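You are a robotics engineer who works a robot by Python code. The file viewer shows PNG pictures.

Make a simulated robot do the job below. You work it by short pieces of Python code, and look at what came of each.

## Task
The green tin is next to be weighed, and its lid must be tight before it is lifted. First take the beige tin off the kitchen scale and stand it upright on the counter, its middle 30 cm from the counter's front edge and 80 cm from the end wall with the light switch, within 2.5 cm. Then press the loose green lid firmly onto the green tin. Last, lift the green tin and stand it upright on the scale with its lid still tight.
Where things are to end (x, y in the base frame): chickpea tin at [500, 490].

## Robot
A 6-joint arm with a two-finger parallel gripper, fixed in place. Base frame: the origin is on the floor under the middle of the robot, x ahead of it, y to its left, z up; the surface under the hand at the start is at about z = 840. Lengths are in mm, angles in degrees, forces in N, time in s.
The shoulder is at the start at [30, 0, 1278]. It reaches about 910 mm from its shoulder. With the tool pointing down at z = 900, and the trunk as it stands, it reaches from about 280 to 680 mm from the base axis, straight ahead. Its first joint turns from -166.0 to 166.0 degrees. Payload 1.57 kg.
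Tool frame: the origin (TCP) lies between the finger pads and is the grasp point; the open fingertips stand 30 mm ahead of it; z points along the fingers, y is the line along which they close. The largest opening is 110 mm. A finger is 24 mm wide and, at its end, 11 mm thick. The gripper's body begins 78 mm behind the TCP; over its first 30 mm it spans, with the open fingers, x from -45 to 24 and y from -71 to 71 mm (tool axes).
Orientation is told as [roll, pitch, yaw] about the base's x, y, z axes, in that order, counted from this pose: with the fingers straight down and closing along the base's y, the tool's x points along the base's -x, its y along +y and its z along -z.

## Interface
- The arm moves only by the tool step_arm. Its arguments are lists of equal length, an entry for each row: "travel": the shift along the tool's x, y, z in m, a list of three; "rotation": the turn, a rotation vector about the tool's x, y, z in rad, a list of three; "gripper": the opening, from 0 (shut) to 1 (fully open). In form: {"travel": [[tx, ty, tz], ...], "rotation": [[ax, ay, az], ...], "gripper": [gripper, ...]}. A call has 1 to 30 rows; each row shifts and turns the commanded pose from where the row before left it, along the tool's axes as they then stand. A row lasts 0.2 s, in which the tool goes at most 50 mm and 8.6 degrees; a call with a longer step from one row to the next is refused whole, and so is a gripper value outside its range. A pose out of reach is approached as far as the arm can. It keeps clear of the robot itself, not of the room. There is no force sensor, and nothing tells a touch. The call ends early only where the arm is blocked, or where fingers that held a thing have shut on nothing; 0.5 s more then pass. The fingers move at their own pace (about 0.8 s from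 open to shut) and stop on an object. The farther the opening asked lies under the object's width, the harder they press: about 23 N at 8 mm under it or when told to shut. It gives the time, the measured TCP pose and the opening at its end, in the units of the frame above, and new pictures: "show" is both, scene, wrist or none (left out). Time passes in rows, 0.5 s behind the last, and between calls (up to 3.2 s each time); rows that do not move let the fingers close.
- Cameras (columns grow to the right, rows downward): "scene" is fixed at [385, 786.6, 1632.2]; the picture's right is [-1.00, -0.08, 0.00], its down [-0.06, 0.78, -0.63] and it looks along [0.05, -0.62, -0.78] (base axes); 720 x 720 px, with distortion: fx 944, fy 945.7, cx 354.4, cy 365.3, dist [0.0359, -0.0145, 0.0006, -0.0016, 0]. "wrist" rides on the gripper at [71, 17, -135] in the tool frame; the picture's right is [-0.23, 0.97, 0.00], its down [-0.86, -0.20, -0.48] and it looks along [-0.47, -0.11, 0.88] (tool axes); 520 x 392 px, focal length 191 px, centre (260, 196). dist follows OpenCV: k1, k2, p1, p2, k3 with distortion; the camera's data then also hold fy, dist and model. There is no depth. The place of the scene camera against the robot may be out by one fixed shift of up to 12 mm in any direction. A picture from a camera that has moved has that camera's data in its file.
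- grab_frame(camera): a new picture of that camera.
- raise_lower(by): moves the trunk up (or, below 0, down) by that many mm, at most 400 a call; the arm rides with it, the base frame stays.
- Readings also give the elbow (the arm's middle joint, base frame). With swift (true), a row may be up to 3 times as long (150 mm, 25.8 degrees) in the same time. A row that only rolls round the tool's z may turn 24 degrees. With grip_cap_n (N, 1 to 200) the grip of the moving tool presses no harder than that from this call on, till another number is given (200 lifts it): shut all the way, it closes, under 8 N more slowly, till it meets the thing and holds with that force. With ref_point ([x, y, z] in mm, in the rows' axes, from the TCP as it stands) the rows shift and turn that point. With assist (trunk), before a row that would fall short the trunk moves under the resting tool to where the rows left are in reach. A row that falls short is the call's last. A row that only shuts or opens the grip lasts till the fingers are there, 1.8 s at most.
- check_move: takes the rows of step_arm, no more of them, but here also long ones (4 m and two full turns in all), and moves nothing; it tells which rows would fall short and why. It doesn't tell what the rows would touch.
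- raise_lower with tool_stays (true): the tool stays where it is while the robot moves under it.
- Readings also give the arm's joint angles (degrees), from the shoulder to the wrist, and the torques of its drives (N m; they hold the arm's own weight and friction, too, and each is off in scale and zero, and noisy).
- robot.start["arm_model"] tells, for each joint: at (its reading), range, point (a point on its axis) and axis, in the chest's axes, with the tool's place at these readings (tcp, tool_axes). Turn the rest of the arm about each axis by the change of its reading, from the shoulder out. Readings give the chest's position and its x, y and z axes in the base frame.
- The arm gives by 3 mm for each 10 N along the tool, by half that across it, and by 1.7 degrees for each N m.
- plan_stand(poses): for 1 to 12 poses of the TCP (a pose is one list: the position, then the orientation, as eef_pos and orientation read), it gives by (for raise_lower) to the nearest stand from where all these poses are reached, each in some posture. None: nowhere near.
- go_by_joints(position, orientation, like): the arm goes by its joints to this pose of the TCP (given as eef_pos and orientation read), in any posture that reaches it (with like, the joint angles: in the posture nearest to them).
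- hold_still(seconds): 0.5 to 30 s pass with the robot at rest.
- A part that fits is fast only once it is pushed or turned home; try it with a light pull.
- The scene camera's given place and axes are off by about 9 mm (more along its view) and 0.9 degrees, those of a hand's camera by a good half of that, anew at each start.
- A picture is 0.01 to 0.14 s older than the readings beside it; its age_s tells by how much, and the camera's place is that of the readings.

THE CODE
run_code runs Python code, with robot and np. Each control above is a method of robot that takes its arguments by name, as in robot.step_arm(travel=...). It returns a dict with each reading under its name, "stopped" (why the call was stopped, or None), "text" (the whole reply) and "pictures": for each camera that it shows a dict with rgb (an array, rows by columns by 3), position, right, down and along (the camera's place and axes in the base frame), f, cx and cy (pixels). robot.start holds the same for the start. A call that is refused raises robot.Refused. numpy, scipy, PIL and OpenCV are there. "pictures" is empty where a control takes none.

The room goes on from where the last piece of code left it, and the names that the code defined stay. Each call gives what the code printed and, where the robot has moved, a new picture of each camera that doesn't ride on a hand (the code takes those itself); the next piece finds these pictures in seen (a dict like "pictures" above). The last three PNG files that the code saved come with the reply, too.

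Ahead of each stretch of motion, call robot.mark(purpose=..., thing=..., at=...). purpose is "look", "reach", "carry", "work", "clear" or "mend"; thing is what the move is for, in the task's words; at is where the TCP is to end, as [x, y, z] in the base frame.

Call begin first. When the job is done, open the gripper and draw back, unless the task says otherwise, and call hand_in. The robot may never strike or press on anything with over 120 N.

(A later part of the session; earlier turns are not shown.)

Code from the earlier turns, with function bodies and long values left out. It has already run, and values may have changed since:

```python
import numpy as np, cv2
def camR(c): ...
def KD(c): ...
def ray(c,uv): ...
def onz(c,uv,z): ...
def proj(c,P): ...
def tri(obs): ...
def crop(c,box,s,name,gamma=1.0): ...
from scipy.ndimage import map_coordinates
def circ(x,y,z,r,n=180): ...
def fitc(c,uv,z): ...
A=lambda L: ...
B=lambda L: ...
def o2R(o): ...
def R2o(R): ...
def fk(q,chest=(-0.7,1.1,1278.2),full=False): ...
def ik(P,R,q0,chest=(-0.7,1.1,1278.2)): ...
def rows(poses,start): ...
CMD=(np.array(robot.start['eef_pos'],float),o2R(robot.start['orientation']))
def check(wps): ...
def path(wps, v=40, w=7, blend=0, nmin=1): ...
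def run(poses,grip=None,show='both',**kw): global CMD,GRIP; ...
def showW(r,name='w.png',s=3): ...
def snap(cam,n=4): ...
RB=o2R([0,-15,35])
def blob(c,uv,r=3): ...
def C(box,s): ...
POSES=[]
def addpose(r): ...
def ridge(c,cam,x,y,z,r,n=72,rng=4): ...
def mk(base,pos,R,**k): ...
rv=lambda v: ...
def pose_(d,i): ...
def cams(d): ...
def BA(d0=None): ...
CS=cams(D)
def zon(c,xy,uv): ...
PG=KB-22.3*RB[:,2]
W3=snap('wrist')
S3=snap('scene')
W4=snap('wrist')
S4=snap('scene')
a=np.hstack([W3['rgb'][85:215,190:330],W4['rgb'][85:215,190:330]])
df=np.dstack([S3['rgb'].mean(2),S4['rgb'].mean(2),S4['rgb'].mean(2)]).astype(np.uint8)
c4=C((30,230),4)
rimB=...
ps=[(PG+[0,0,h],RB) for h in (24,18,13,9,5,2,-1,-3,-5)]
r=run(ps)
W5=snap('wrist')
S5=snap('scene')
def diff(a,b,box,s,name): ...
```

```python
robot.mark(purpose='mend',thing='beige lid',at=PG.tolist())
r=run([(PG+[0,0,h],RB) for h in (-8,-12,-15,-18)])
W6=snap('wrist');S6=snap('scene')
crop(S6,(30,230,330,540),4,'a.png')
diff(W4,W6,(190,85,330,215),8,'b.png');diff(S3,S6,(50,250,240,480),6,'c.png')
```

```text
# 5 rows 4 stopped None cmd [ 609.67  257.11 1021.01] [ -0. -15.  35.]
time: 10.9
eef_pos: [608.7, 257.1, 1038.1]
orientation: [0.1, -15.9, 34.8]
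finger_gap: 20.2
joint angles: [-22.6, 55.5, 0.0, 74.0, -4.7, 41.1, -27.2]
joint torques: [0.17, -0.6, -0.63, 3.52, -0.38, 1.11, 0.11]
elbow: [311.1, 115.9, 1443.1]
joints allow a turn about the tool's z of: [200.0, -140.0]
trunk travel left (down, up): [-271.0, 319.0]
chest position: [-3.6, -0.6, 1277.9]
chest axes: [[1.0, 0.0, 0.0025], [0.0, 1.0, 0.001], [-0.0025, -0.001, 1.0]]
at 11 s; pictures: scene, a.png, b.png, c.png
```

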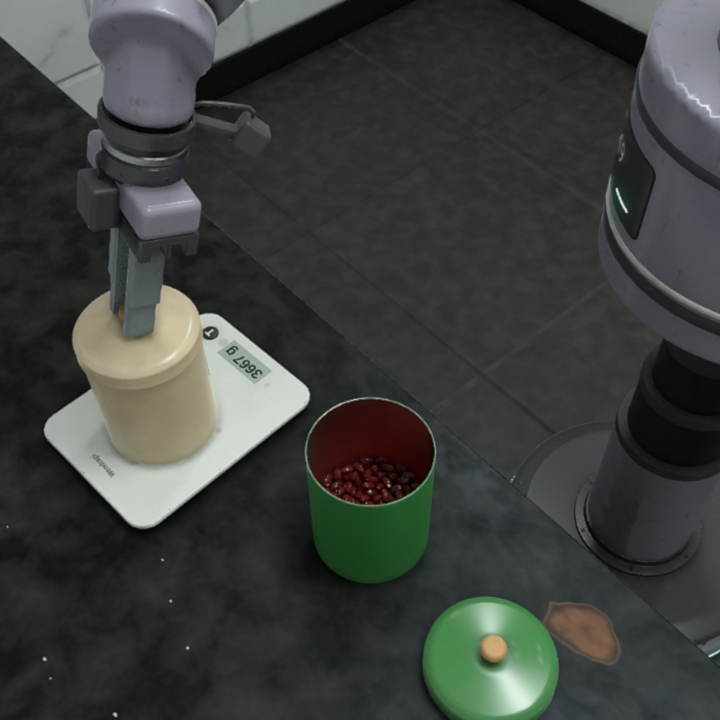

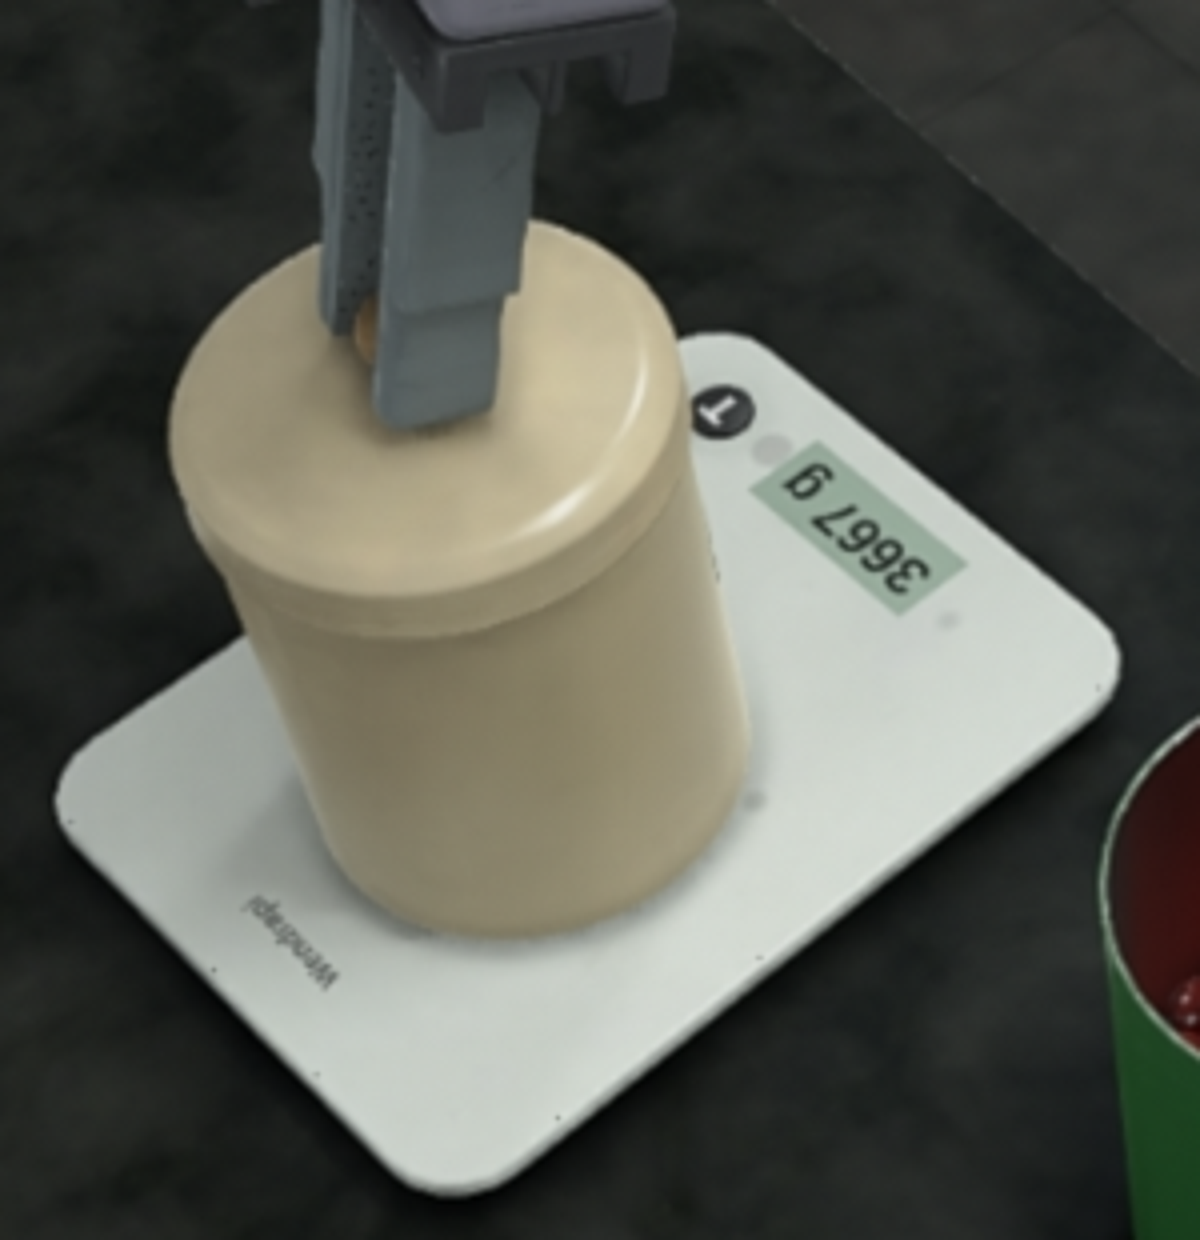

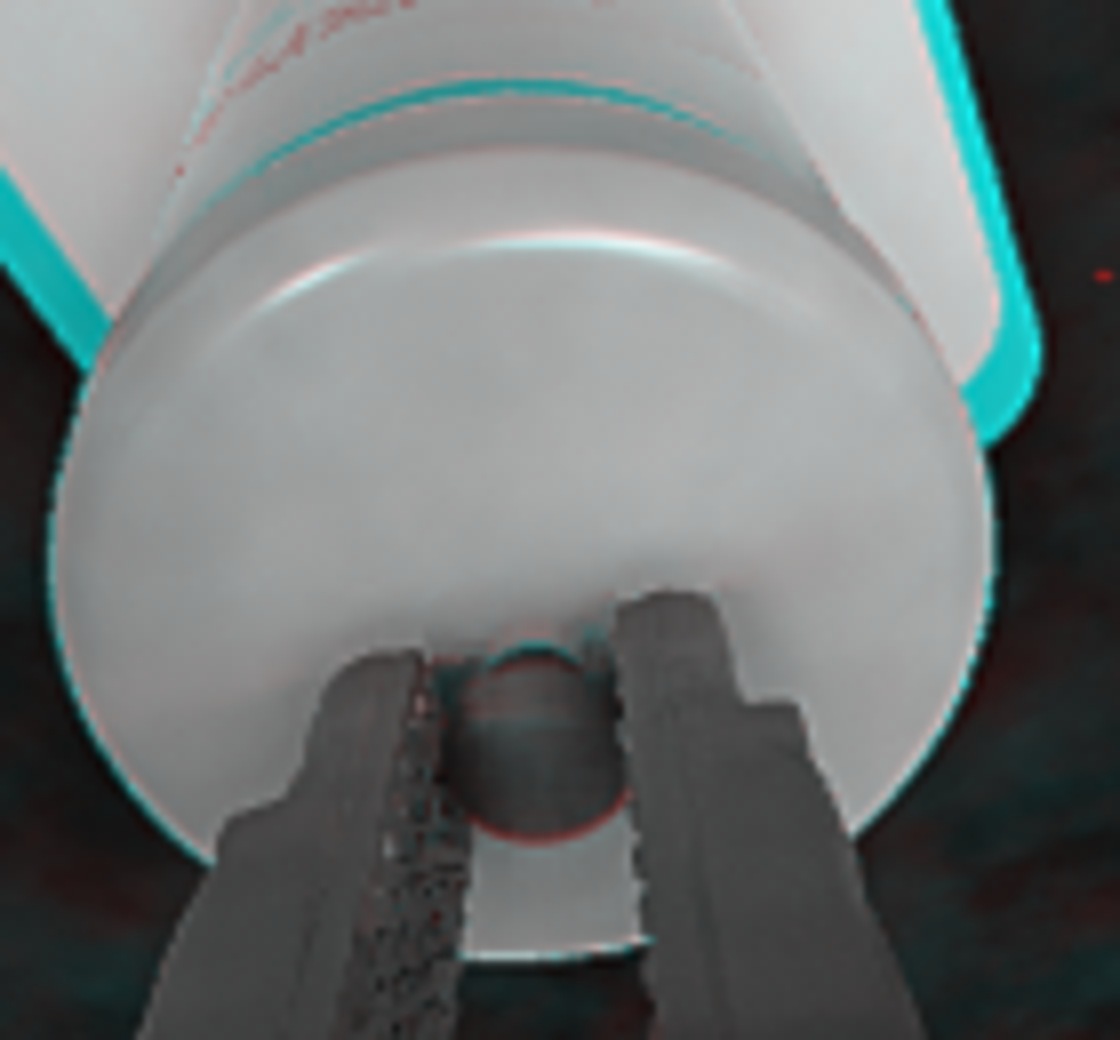

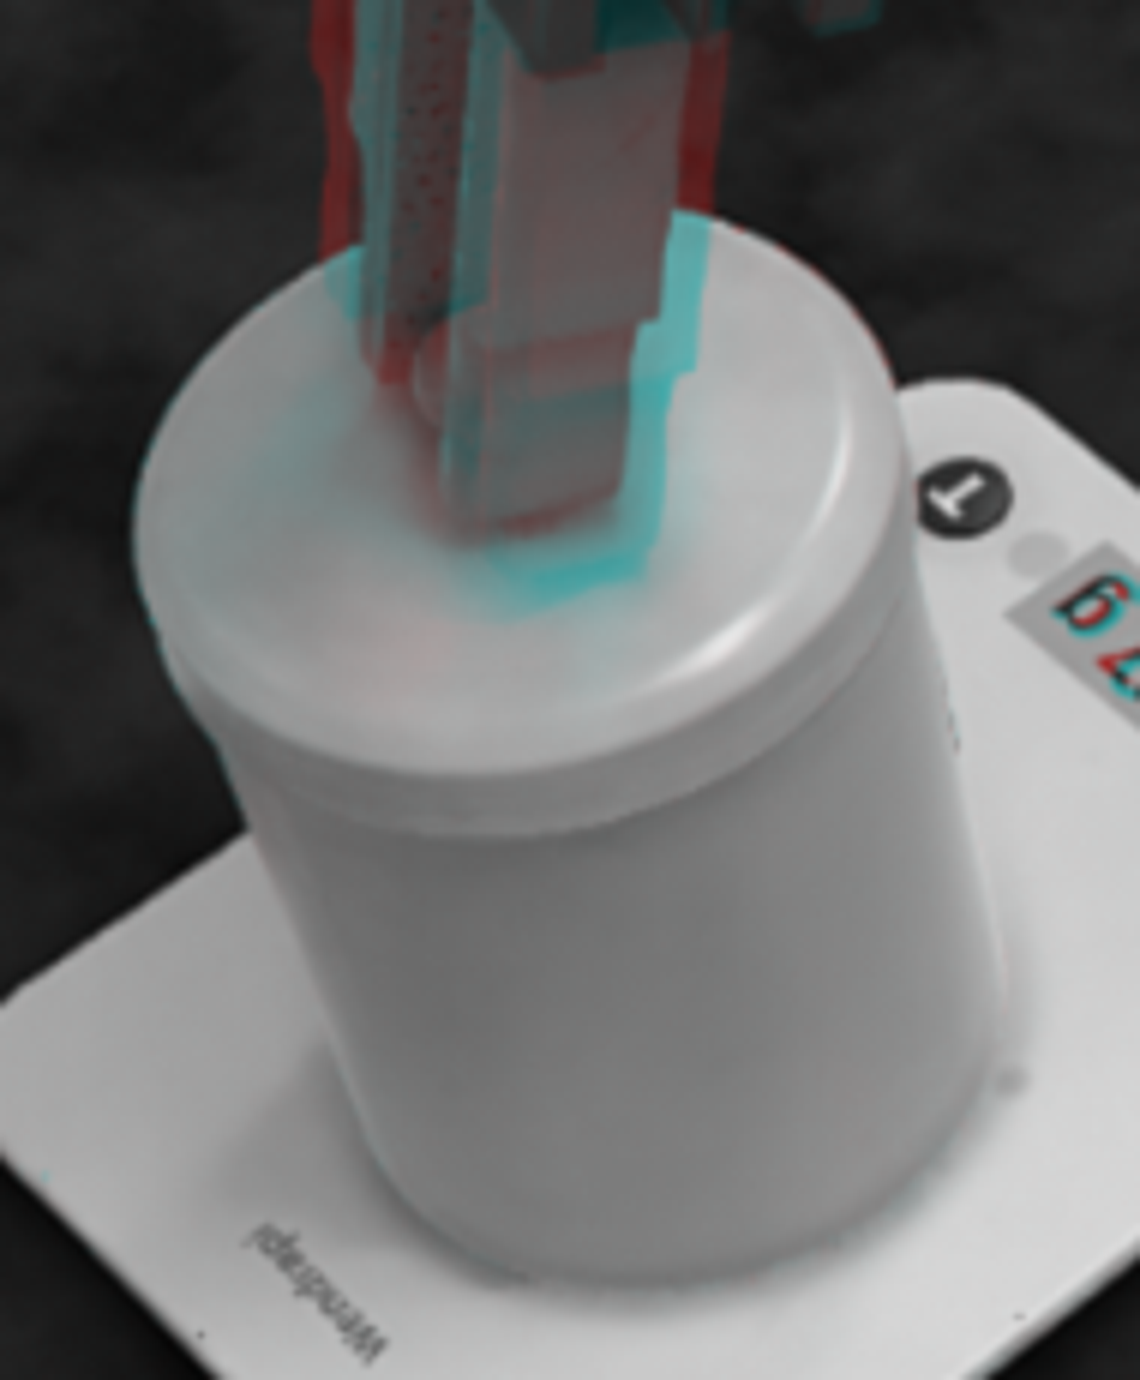

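```python
robot.mark(purpose='mend',thing='beige lid',at=PG.tolist())
r=run([(PG+[0,0,h],RB) for h in (-14,-9,-4,-1,0.7)])
W7=snap('wrist');S7=snap('scene')
crop(S7,(30,230,330,540),4,'a.png')
```

```text
# 6 rows 5 stopped None cmd [ 609.67  257.11 1039.71] [ -0. -15.  35.]
time: 12.3
eef_pos: [609.2, 257.0, 1040.0]
orientation: [0.2, -15.0, 34.8]
finger_gap: 20.2
joint angles: [-22.6, 55.1, 0.0, 73.5, -5.6, 42.9, -27.3]
joint torques: [-0.95, -22.85, -0.45, -7.23, -0.04, -0.28, 0.06]
elbow: [308.5, 115.8, 1444.2]
joints allow a turn about the tool's z of: [200.0, -140.0]
trunk travel left (down, up): [-271.0, 319.0]
chest position: [0.4, 0.8, 1277.5]
chest axes: [[1.0, 0.0, -0.0002], [0.0, 1.0, -0.0001], [0.0002, 0.0001, 1.0]]
at 12 s; pictures: scene, a.png
```

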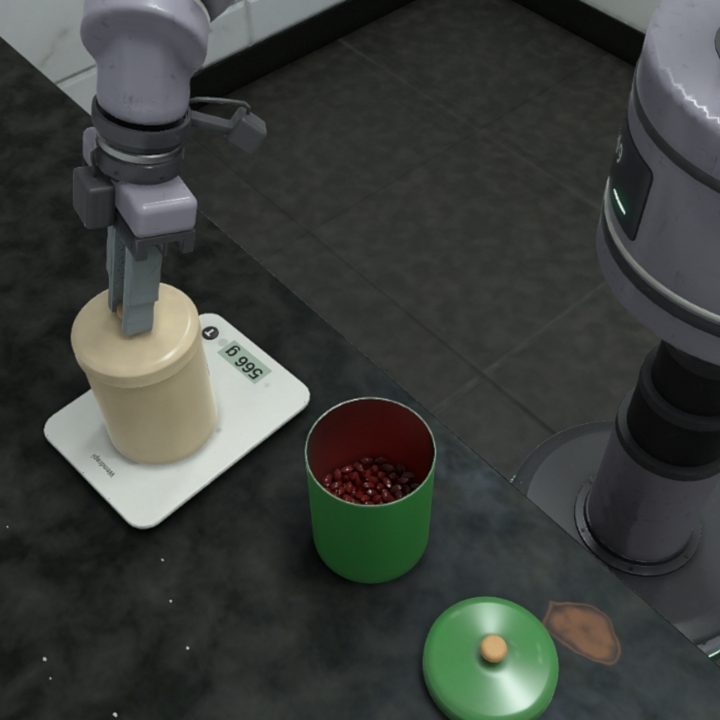

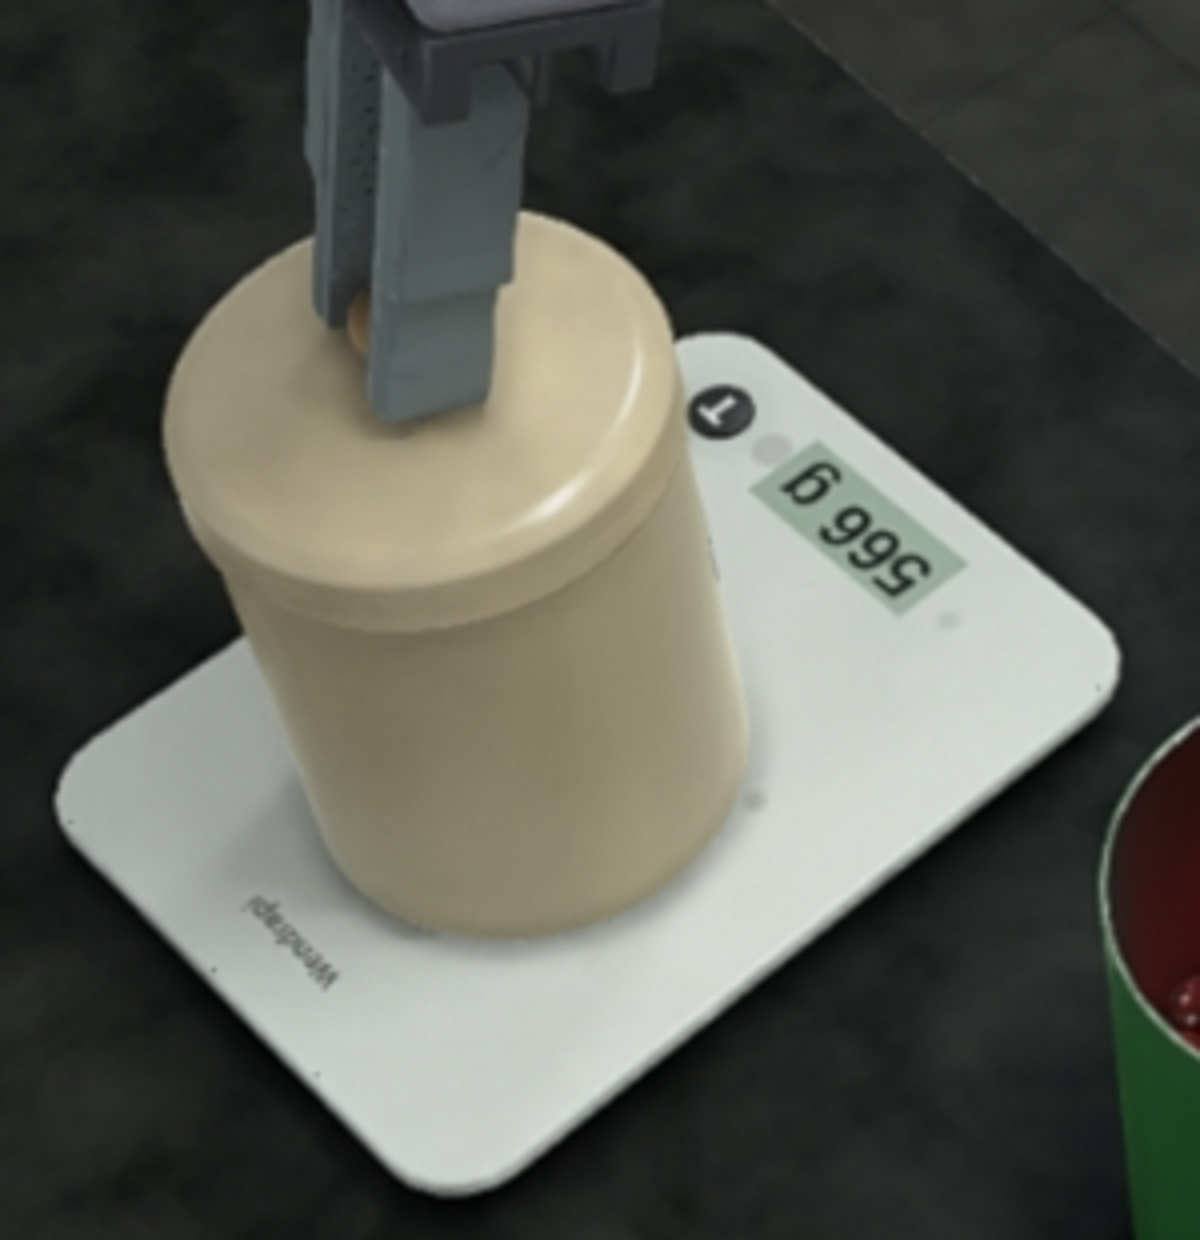

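```python
diff(S6,S7,(50,250,240,480),6,'c.png')
def edge_pts(img,pts,nn,rng=4,ch=None,sign=0):
    g=img.astype(float).mean(2) if ch is None else img.astype(float)@np.array(ch)
    out=[];s=np.arange(-rng,rng+.01,.1);st=[]
    for a,b in zip(pts,nn):
        t=np.array([-b[1],b[0]])
        v=np.mean([map_coordinates(g,(a+k*t+s[:,None]*b).T[::-1],order=1,mode='nearest') for k in(-1,0,1)],0)
        dv=np.gradient(np.convolve(np.pad(v,4,mode='edge'),np.ones(9)/9,'valid'))*10
        dv=abs(dv) if sign==0 else sign*dv
        k=dv.argmax();w=np.clip(dv-0.4*dv[k],0,None)*(abs(s-s[k])<1.6);out.append(a+b*(w@s/max(w.sum(),1e-9)));st.append(dv[k])
    return np.array(out),np.array(st)
def sil(cam,x,y,r,zs,side):
    v=cam['position'][:2]-[x,y];d=np.linalg.norm(v);a=np.arctan2(v[1],v[0])+side*np.arccos(r/d)
    P=np.c_[np.full(len(zs),x+r*np.cos(a)),np.full(len(zs),y+r*np.sin(a)),zs];p=proj(cam,P);t=p[-1]-p[0];n=np.array([t[1],-t[0]])/np.linalg.norm(t)
    if n@(proj(cam,P[0]+[np.cos(a),np.sin(a),0])[0]-p[0])<0:n=-n
    return p,np.tile(n,(len(zs),1))
def raydist(cam,uv,xy):
    d=ray(cam,uv)[:,:2];d/=np.linalg.norm(d,axis=1,keepdims=True);v=np.array(xy)-cam['position'][:2];return abs(d[:,0]*v[1]-d[:,1]*v[0])
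for nm,S in (('S3',S3),('S4',S4),('S6',S6),('S7',S7)):
  for side in(1,-1):
    p,n=sil(CS['s'],615,260.4,52.7,np.arange(870,976,10.),side);e,st=edge_pts(S['rgb'],p,n,3,ch=[0,0,1]);print(nm,side,raydist(CS['s'],e,[615,260.4]))
for side in(1,-1):
    p,n=sil(CS['s'],404.6,360.3,53,np.arange(850,970,10.),side);e,st=edge_pts(S3['rgb'],p,n,3,ch=[-.5,1,-.5]);print('green',side,raydist(CS['s'],e,[404.6,360.3]))
for side in(1,-1):
    p,n=sil(CS['s'],615,260.4,55,np.arange(982,994,2.),side);e,st=edge_pts(S3['rgb'],p,n,3,ch=[0,0,1]);print('lid',side,raydist(CS['s'],e,[615,260.4]))
```

```text
S3 1 [51.87 51.95 51.98 51.95 52.92 53.71 53.71 53.15 52.98 53.27 54.95]
S3 -1 [52.72 51.08 51.42 51.73 51.76 51.81 52.33 53.64 52.85 52.85 54.4 ]
S4 1 [51.78 51.85 51.93 51.96 52.95 53.66 53.66 53.21 52.95 52.94 54.27]
S4 -1 [52.73 51.08 51.43 51.85 51.83 51.83 52.44 53.93 52.89 52.86 52.89]
S6 1 [51.71 51.79 51.85 51.81 53.06 53.54 53.6  53.03 52.84 53.05 54.92]
S6 -1 [51.19 51.09 51.43 51.84 51.85 52.01 52.49 53.87 52.97 52.98 54.54]
S7 1 [51.38 51.59 51.6  51.7  52.84 53.37 53.2  52.96 52.69 52.66 54.23]
S7 -1 [53.01 51.28 51.69 52.07 52.08 52.19 52.79 53.8  53.21 53.09 54.58]
green 1 [52.97 52.87 53.03 52.91 53.1  53.22 53.07 52.97 53.04 53.16 53.03 51.1 ]
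green -1 [53.19 53.15 53.23 53.26 53.12 53.32 53.36 53.17 53.26 53.04 53.24 51.13]
lid 1 [55.63 55.62 55.59 55.6  55.55 55.52]
lid -1 [55.29 55.2  55.07 54.89 54.79 54.81]
at 12 s; pictures: c.png
```

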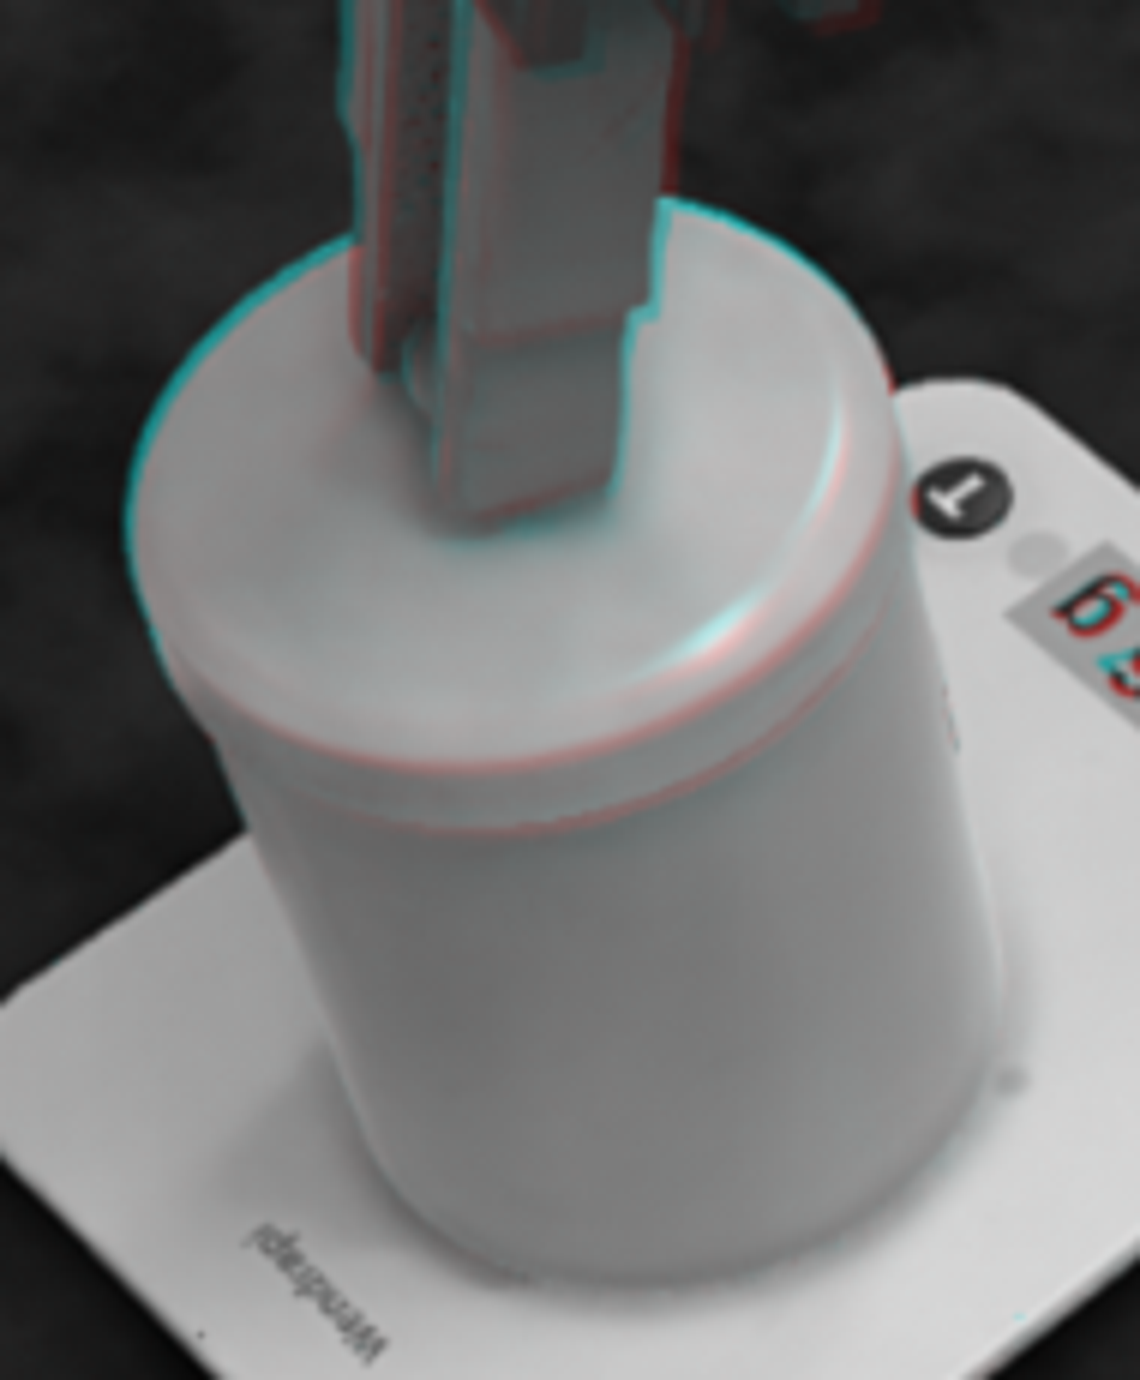

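```python
robot.mark(purpose='mend',thing='beige lid',at=PG.tolist())
PG2=PG+[-0.4,-0.2,0]
r=run([(PG2+[0,0,h],RB) for h in (8,20,31,35,30,21,14,9,4,-1,-7,-13,-18,-22,-23,-23,-18,-12,-7,-3.5)])
S8=snap('scene');W8=snap('wrist')
crop(S8,(30,230,330,540),4,'a.png');diff(S6,S8,(50,250,240,480),6,'c.png')
```

```text
# 7 rows 20 stopped None cmd [ 609.27  256.91 1035.51] [ -0. -15.  35.]
time: 16.5
eef_pos: [609.5, 257.6, 1037.9]
orientation: [0.1, -15.1, 34.7]
finger_gap: 20.2
joint angles: [-22.7, 55.3, 0.0, 73.8, -5.4, 42.1, -27.1]
joint torques: [-0.27, -21.66, -0.58, -6.42, -0.13, -0.03, 0.13]
elbow: [308.8, 118.3, 1441.9]
joints allow a turn about the tool's z of: [200.0, -140.0]
trunk travel left (down, up): [-271.0, 319.0]
chest position: [0.0, 0.7, 1277.4]
chest axes: [[1.0, 0.0, 0.0002], [0.0, 1.0, 0.0], [-0.0002, 0.0, 1.0]]
at 17 s; pictures: scene, a.png, c.png
```

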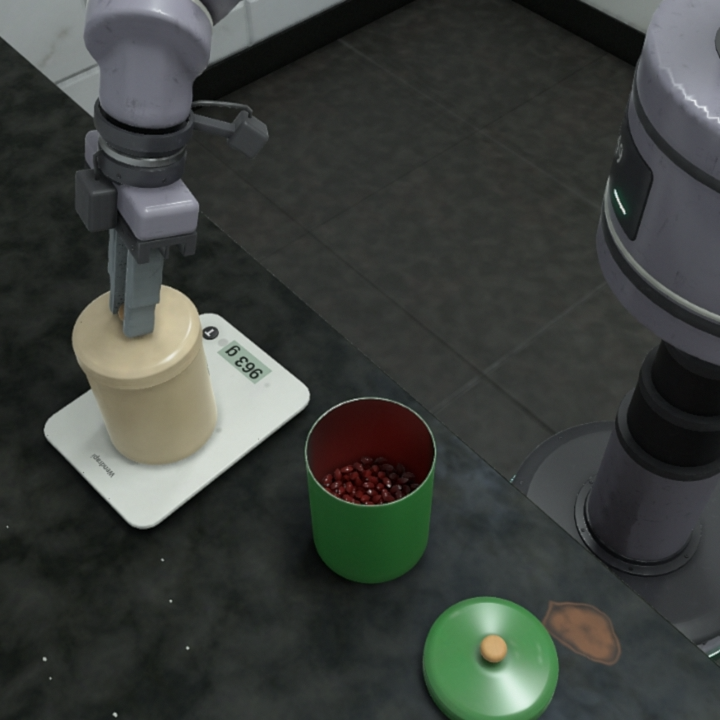

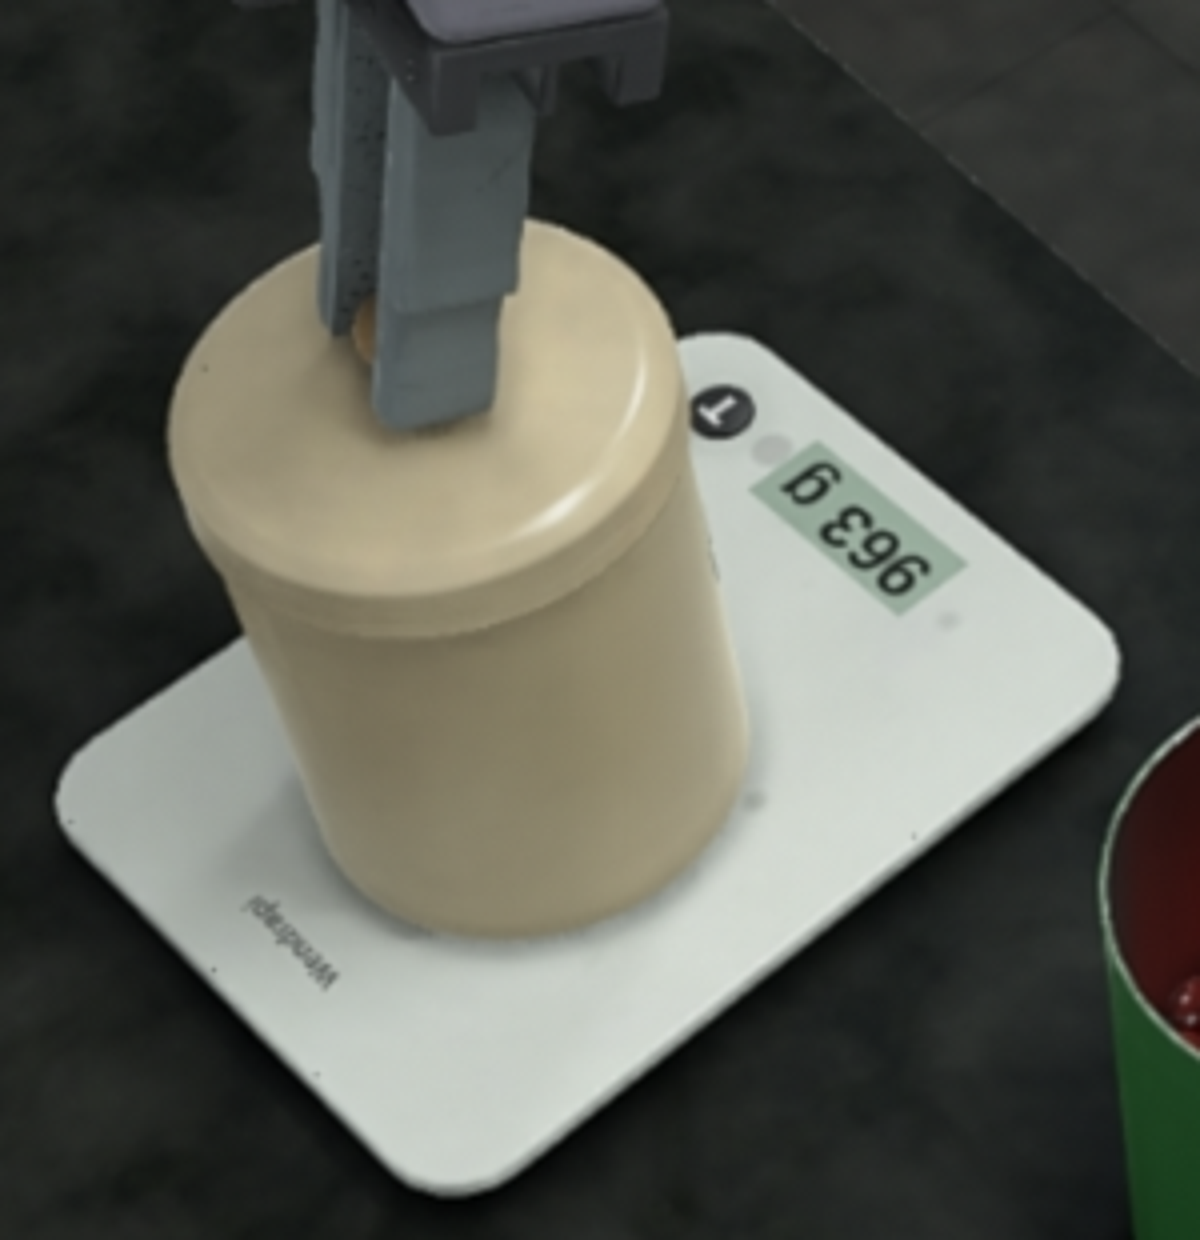

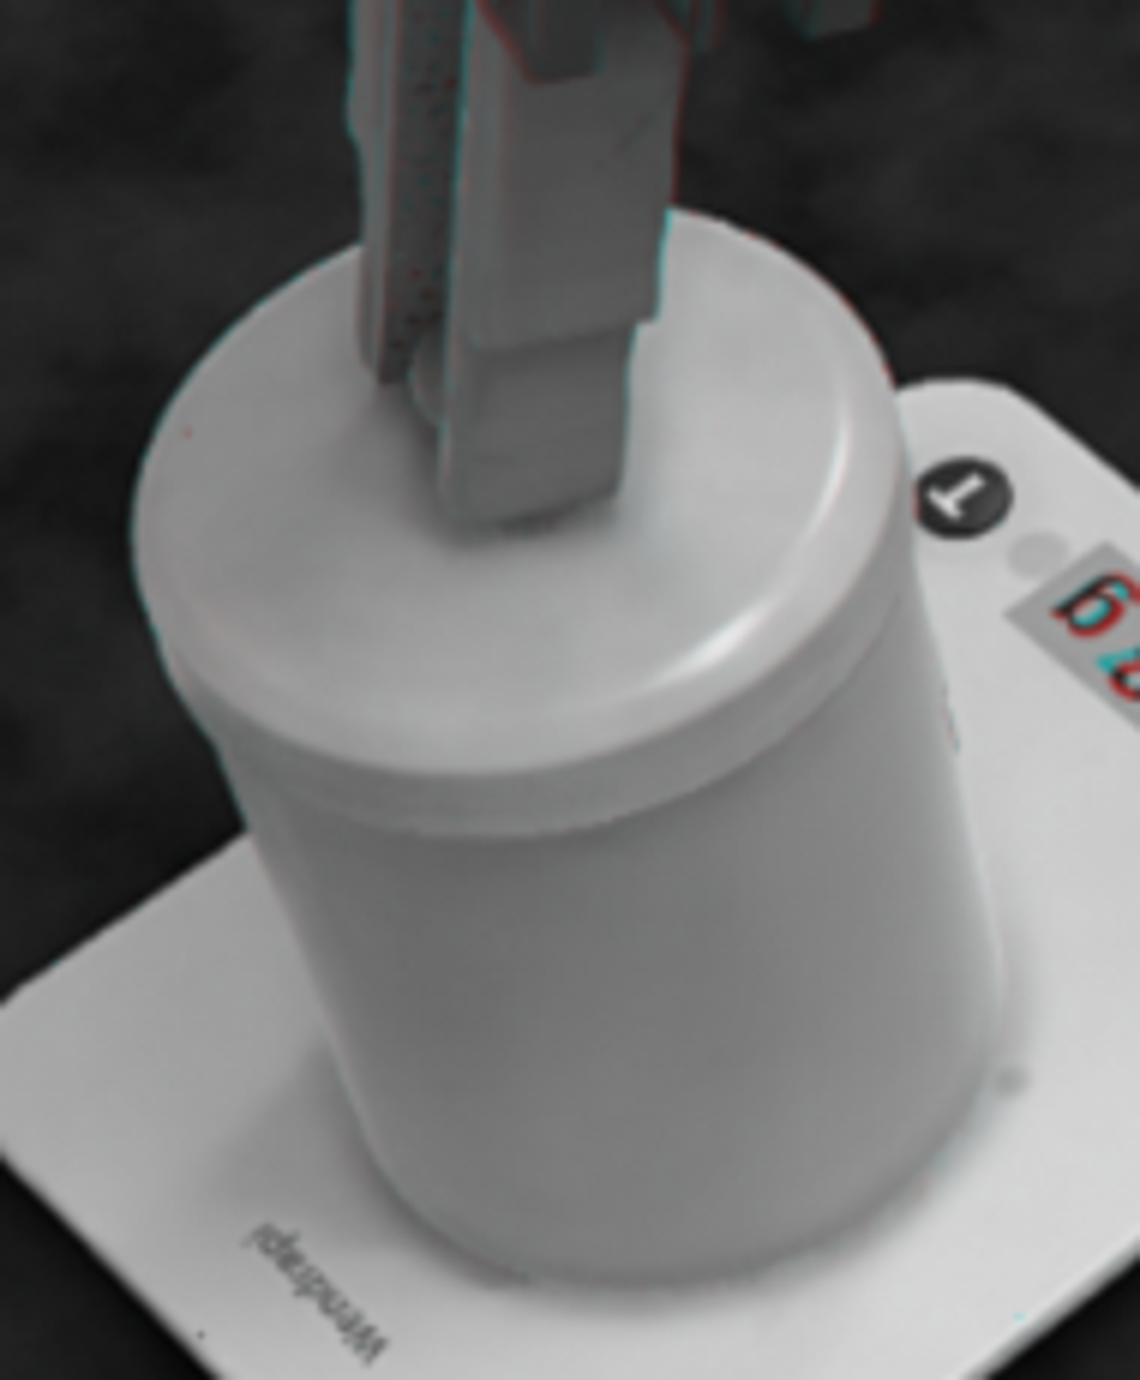

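```python
r=run([(PG2+[0,0,h],RB) for h in (-2.0,-0.9)])
S9=snap('scene')
crop(S9,(30,230,330,540),4,'a.png');diff(S8,S9,(50,250,240,480),6,'c.png')
```

```text
# 8 rows 2 stopped None cmd [ 609.27  256.91 1038.11] [ -0. -15.  35.]
time: 17.3
eef_pos: [609.8, 257.3, 1037.9]
orientation: [0.2, -15.0, 34.9]
finger_gap: 20.2
joint angles: [-22.7, 55.2, 0.0, 73.7, -5.5, 42.5, -27.3]
joint torques: [0.05, -22.5, -0.93, -6.85, 0.02, -0.19, 0.06]
elbow: [308.9, 120.5, 1440.3]
joints allow a turn about the tool's z of: [200.0, -140.0]
trunk travel left (down, up): [-271.0, 319.0]
chest position: [0.3, 0.8, 1277.6]
chest axes: [[1.0, 0.0, -0.0001], [0.0, 1.0, 0.0], [0.0001, 0.0, 1.0]]
at 17 s; pictures: scene, a.png, c.png
```

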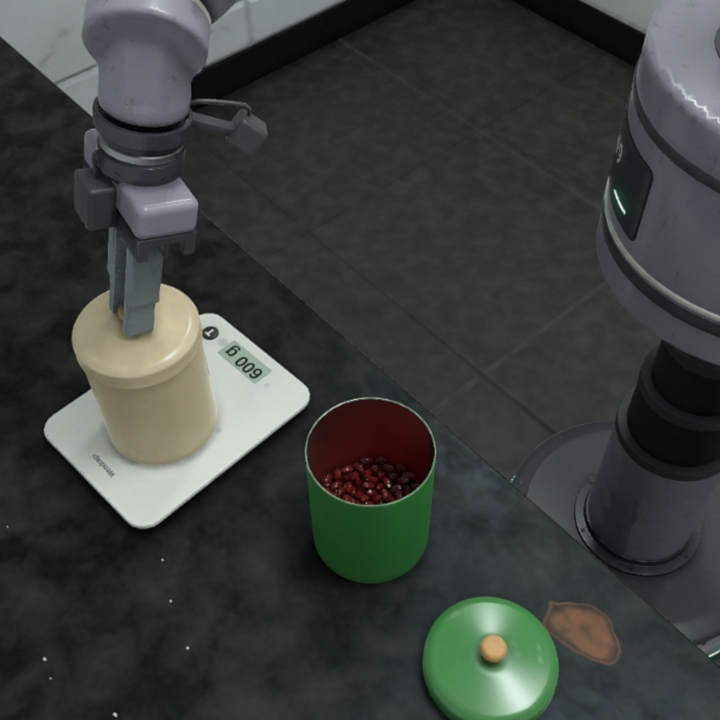

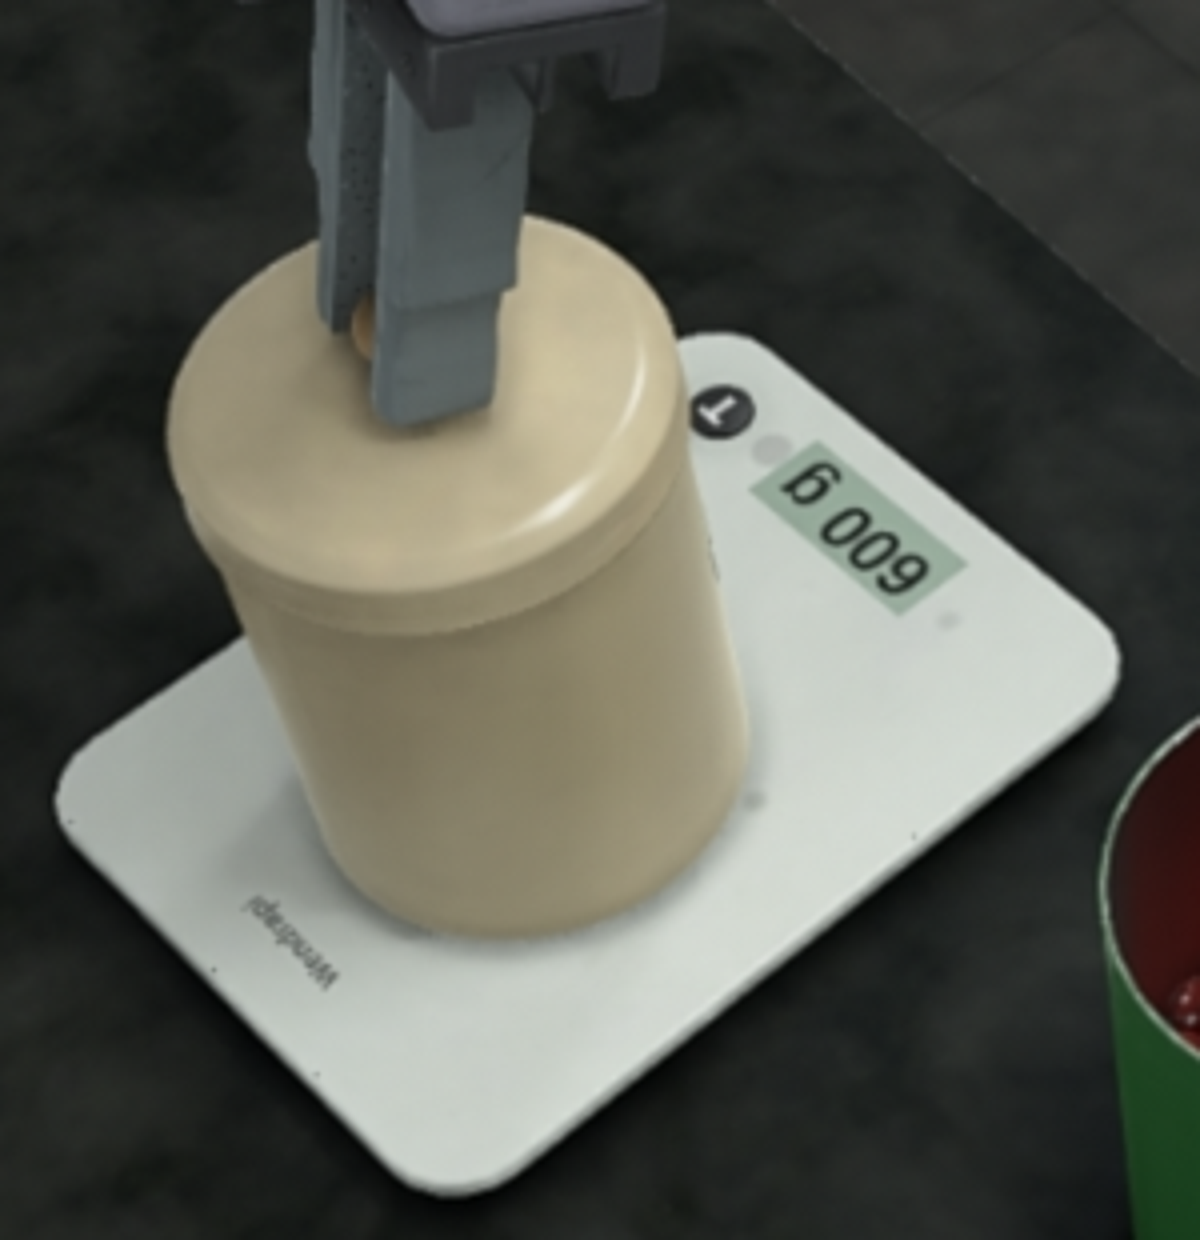

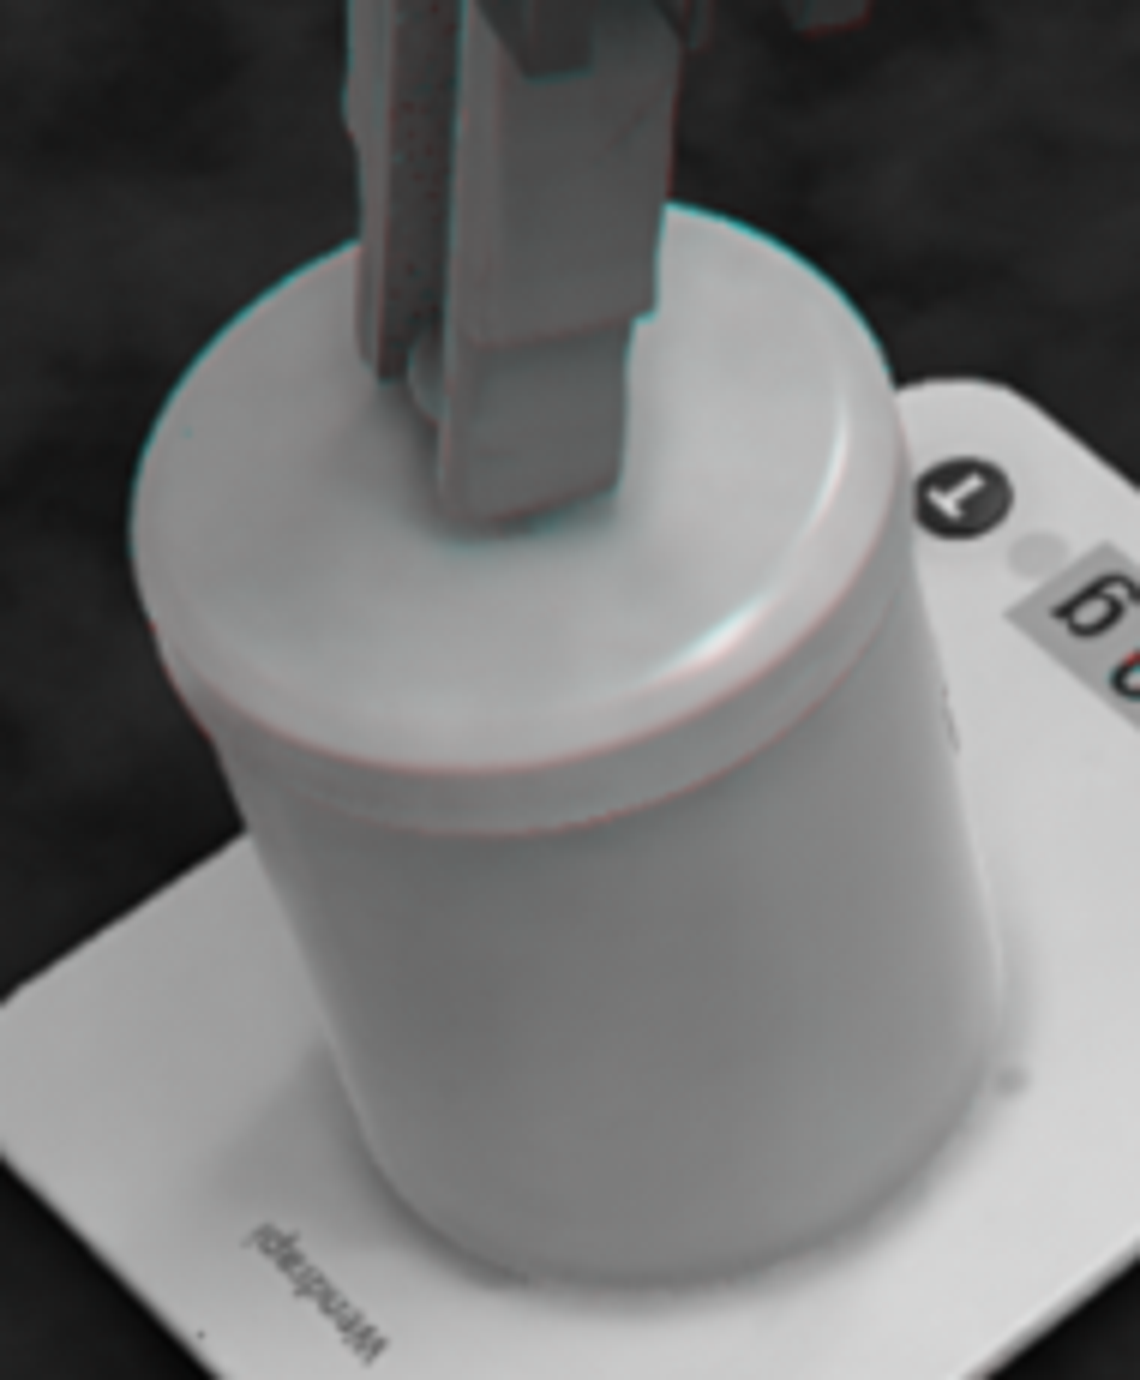

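```python
def toolcam(c,P,R): return mk(c,R.T@(c['position']-P),camR(c)@R)
tc=[toolcam(CS['s'],*POSES[i][:2]) for i in range(5)]
def ony(c,uv,y):
    d=ray(c,uv);p=c['position'];return p+d*((y-p[1])/d[:,1:2])
for uv in [((504,62),(271,65)),((481,89),(254,88)),((476,28),(250,41)),((453,65),(229,68))]:
    print(tri([(tc[1],uv[0]),(tc[2],uv[1])]),ony(tc[1],uv[0],20),ony(tc[1],uv[0],40))
crop(S3,(60,0,290,280),5,'a.png',0.7)
def side(xy,z,L,yaw,g=15):
    R=o2R([0,-L,yaw]);return np.array([xy[0],xy[1],z])-g*R[:,2],R
qn=[-20,50,0,100,0,-45,0]
for L in (50,58,65):
    print(L)
    for xy,z,yaw in [((615,260),940,23),((615,260),940,15),((615,260),1040,15),((500,490),1030,-10),((500,490),922,-10),((404.6,360.3),922,40),((404.6,360.3),922,25)]:
        P,R=side(xy,z,L,yaw);print('  ',xy,z,yaw,ik(P,R,qn),robot.plan_stand(poses=[list(P)+list(R2o(R))])['by'])
```

```text
(array([  95.44,   15.35, -148.29]), [array([0.7, 0.7]), array([-0.6, -0.5])]) [[  92.14   20.   -151.78]] [[  80.56   40.   -164.66]]
(array([  80.49,   21.62, -134.12]), [array([0.2, 0.2]), array([-0.2, -0.2])]) [[  81.2    20.   -133.17]] [[  70.08   40.   -146.84]]
(array([  65.5 ,   28.16, -177.46]), [array([2.8, 4.3]), array([-2.8, -3.5])]) [[  67.32   20.   -175.41]] [[  56.79   40.   -187.3 ]]
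(array([  56.92,   22.69, -152.59]), [array([0.4, 0.5]), array([-0.4, -0.4])]) [[  57.93   20.   -151.19]] [[  47.79   40.   -164.1 ]]
50
   (615, 260) 940 23 (array([-24.23,  63.06,   0.  , 101.35,  11.97, -39.96,   9.72]), np.float64(1.6648626114473506e-11)) 0.0
   (615, 260) 940 15 (array([-27.76,  63.27,   0.  , 100.58,  27.72, -39.93,   4.05]), np.float64(2.006949822911993e-13)) 0.0
   (615, 260) 1040 15 (array([-27.76,  48.43,   0.  , 106.95,  30.14, -30.6 ,  -4.14]), np.float64(2.636156239743086e-13)) 0.0
   (500, 490) 1030 -10 (array([-62.18,  67.03,   0.  ,  64.49, 130.81, -62.06, -46.42]), np.float64(6.43479700908387e-13)) 0.0
   (500, 490) 922 -10 (array([-62.18,  81.98,   0.  ,  53.92, 127.05, -60.04, -41.93]), np.float64(3.238337799509952e-13)) -200.0
   (404.6, 360.3) 922 40 (array([-46.04,  62.07,   0.  , 124.1 ,  23.51, -65.84,  18.72]), np.float64(1.1898798350573638e-11)) 0.0
   (404.6, 360.3) 922 25 (array([-54.57,  62.16,   0.  , 121.21,  44.99, -61.98,  18.8 ]), np.float64(7.088917492251193e-12)) 0.0
58
   (615, 260) 940 23 (array([-24.29,  66.44,   0.  , 103.28,  16.28, -55.71,  14.49]), np.float64(3.1687418980509977e-13)) 0.0
   (615, 260) 940 15 (array([-28.39,  66.63,   0.  , 102.42,  30.16, -55.32,  11.26]), np.float64(3.4792891059143613e-13)) 0.0
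   (615, 260) 1040 15 (array([-28.39,  51.09,   0.  , 110.33,  29.92, -46.63,   5.58]), np.float64(1.8590570638316363e-12)) 0.0
   (500, 490) 1030 -10 (array([-64.15,  69.64,   0.  ,  65.01, 123.19, -67.51, -35.75]), np.float64(3.0019355000963646e-13)) -100.0
   (500, 490) 922 -10 (array([-64.15,  85.6 ,   0.  ,  52.02, 121.05, -66.64, -32.59]), np.float64(6.044360294890963e-13)) -200.0
   (404.6, 360.3) 922 40 (array([-46.47,  67.43,   0.  , 124.44,  29.6 , -82.72,  25.18]), np.float64(3.839158974060853e-13)) 0.0
   (404.6, 360.3) 922 25 (array([-56.44,  67.22,   0.  , 121.22,  50.85, -77.09,  26.56]), np.float64(3.7064471228915964e-13)) 0.0
65
   (615, 260) 940 23 (array([-24.34,  70.25,   0.  , 103.41,  20.36, -68.91,  18.77]), np.float64(3.478016108921527e-13)) 0.0
   (615, 260) 940 15 (array([-28.87,  70.41,   0.  , 102.49,  33.55, -68.26,  16.73]), np.float64(1.5317526713964386e-13)) 0.0
   (615, 260) 1040 15 (array([-28.87,  54.43,   0.  , 111.86,  32.33, -60.54,  12.12]), np.float64(7.592276407588523e-12)) 0.0
   (500, 490) 1030 -10 (array([-65.58,  72.69,   0.  ,  64.23, 118.51, -73.53, -27.78]), np.float64(3.200228147158114e-13)) -100.0
   (500, 490) 922 -10 (array([-65.58,  89.78,   0.  ,  48.46, 117.75, -73.31, -26.38]), np.float64(8.616259754625687e-12)) -200.0
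   (404.6, 360.3) 922 40 (array([-46.8 ,  72.66,   0.  , 123.28,  35.71, -96.98,  31.36]), np.float64(2.0265044577941801e-13)) 0.0
   (404.6, 360.3) 922 25 (array([-57.9 ,  72.19,   0.  , 119.87,  57.04, -89.7 ,  33.19]), np.float64(1.89926646537953e-13)) 0.0
at 17 s; pictures: scene, a.png
```

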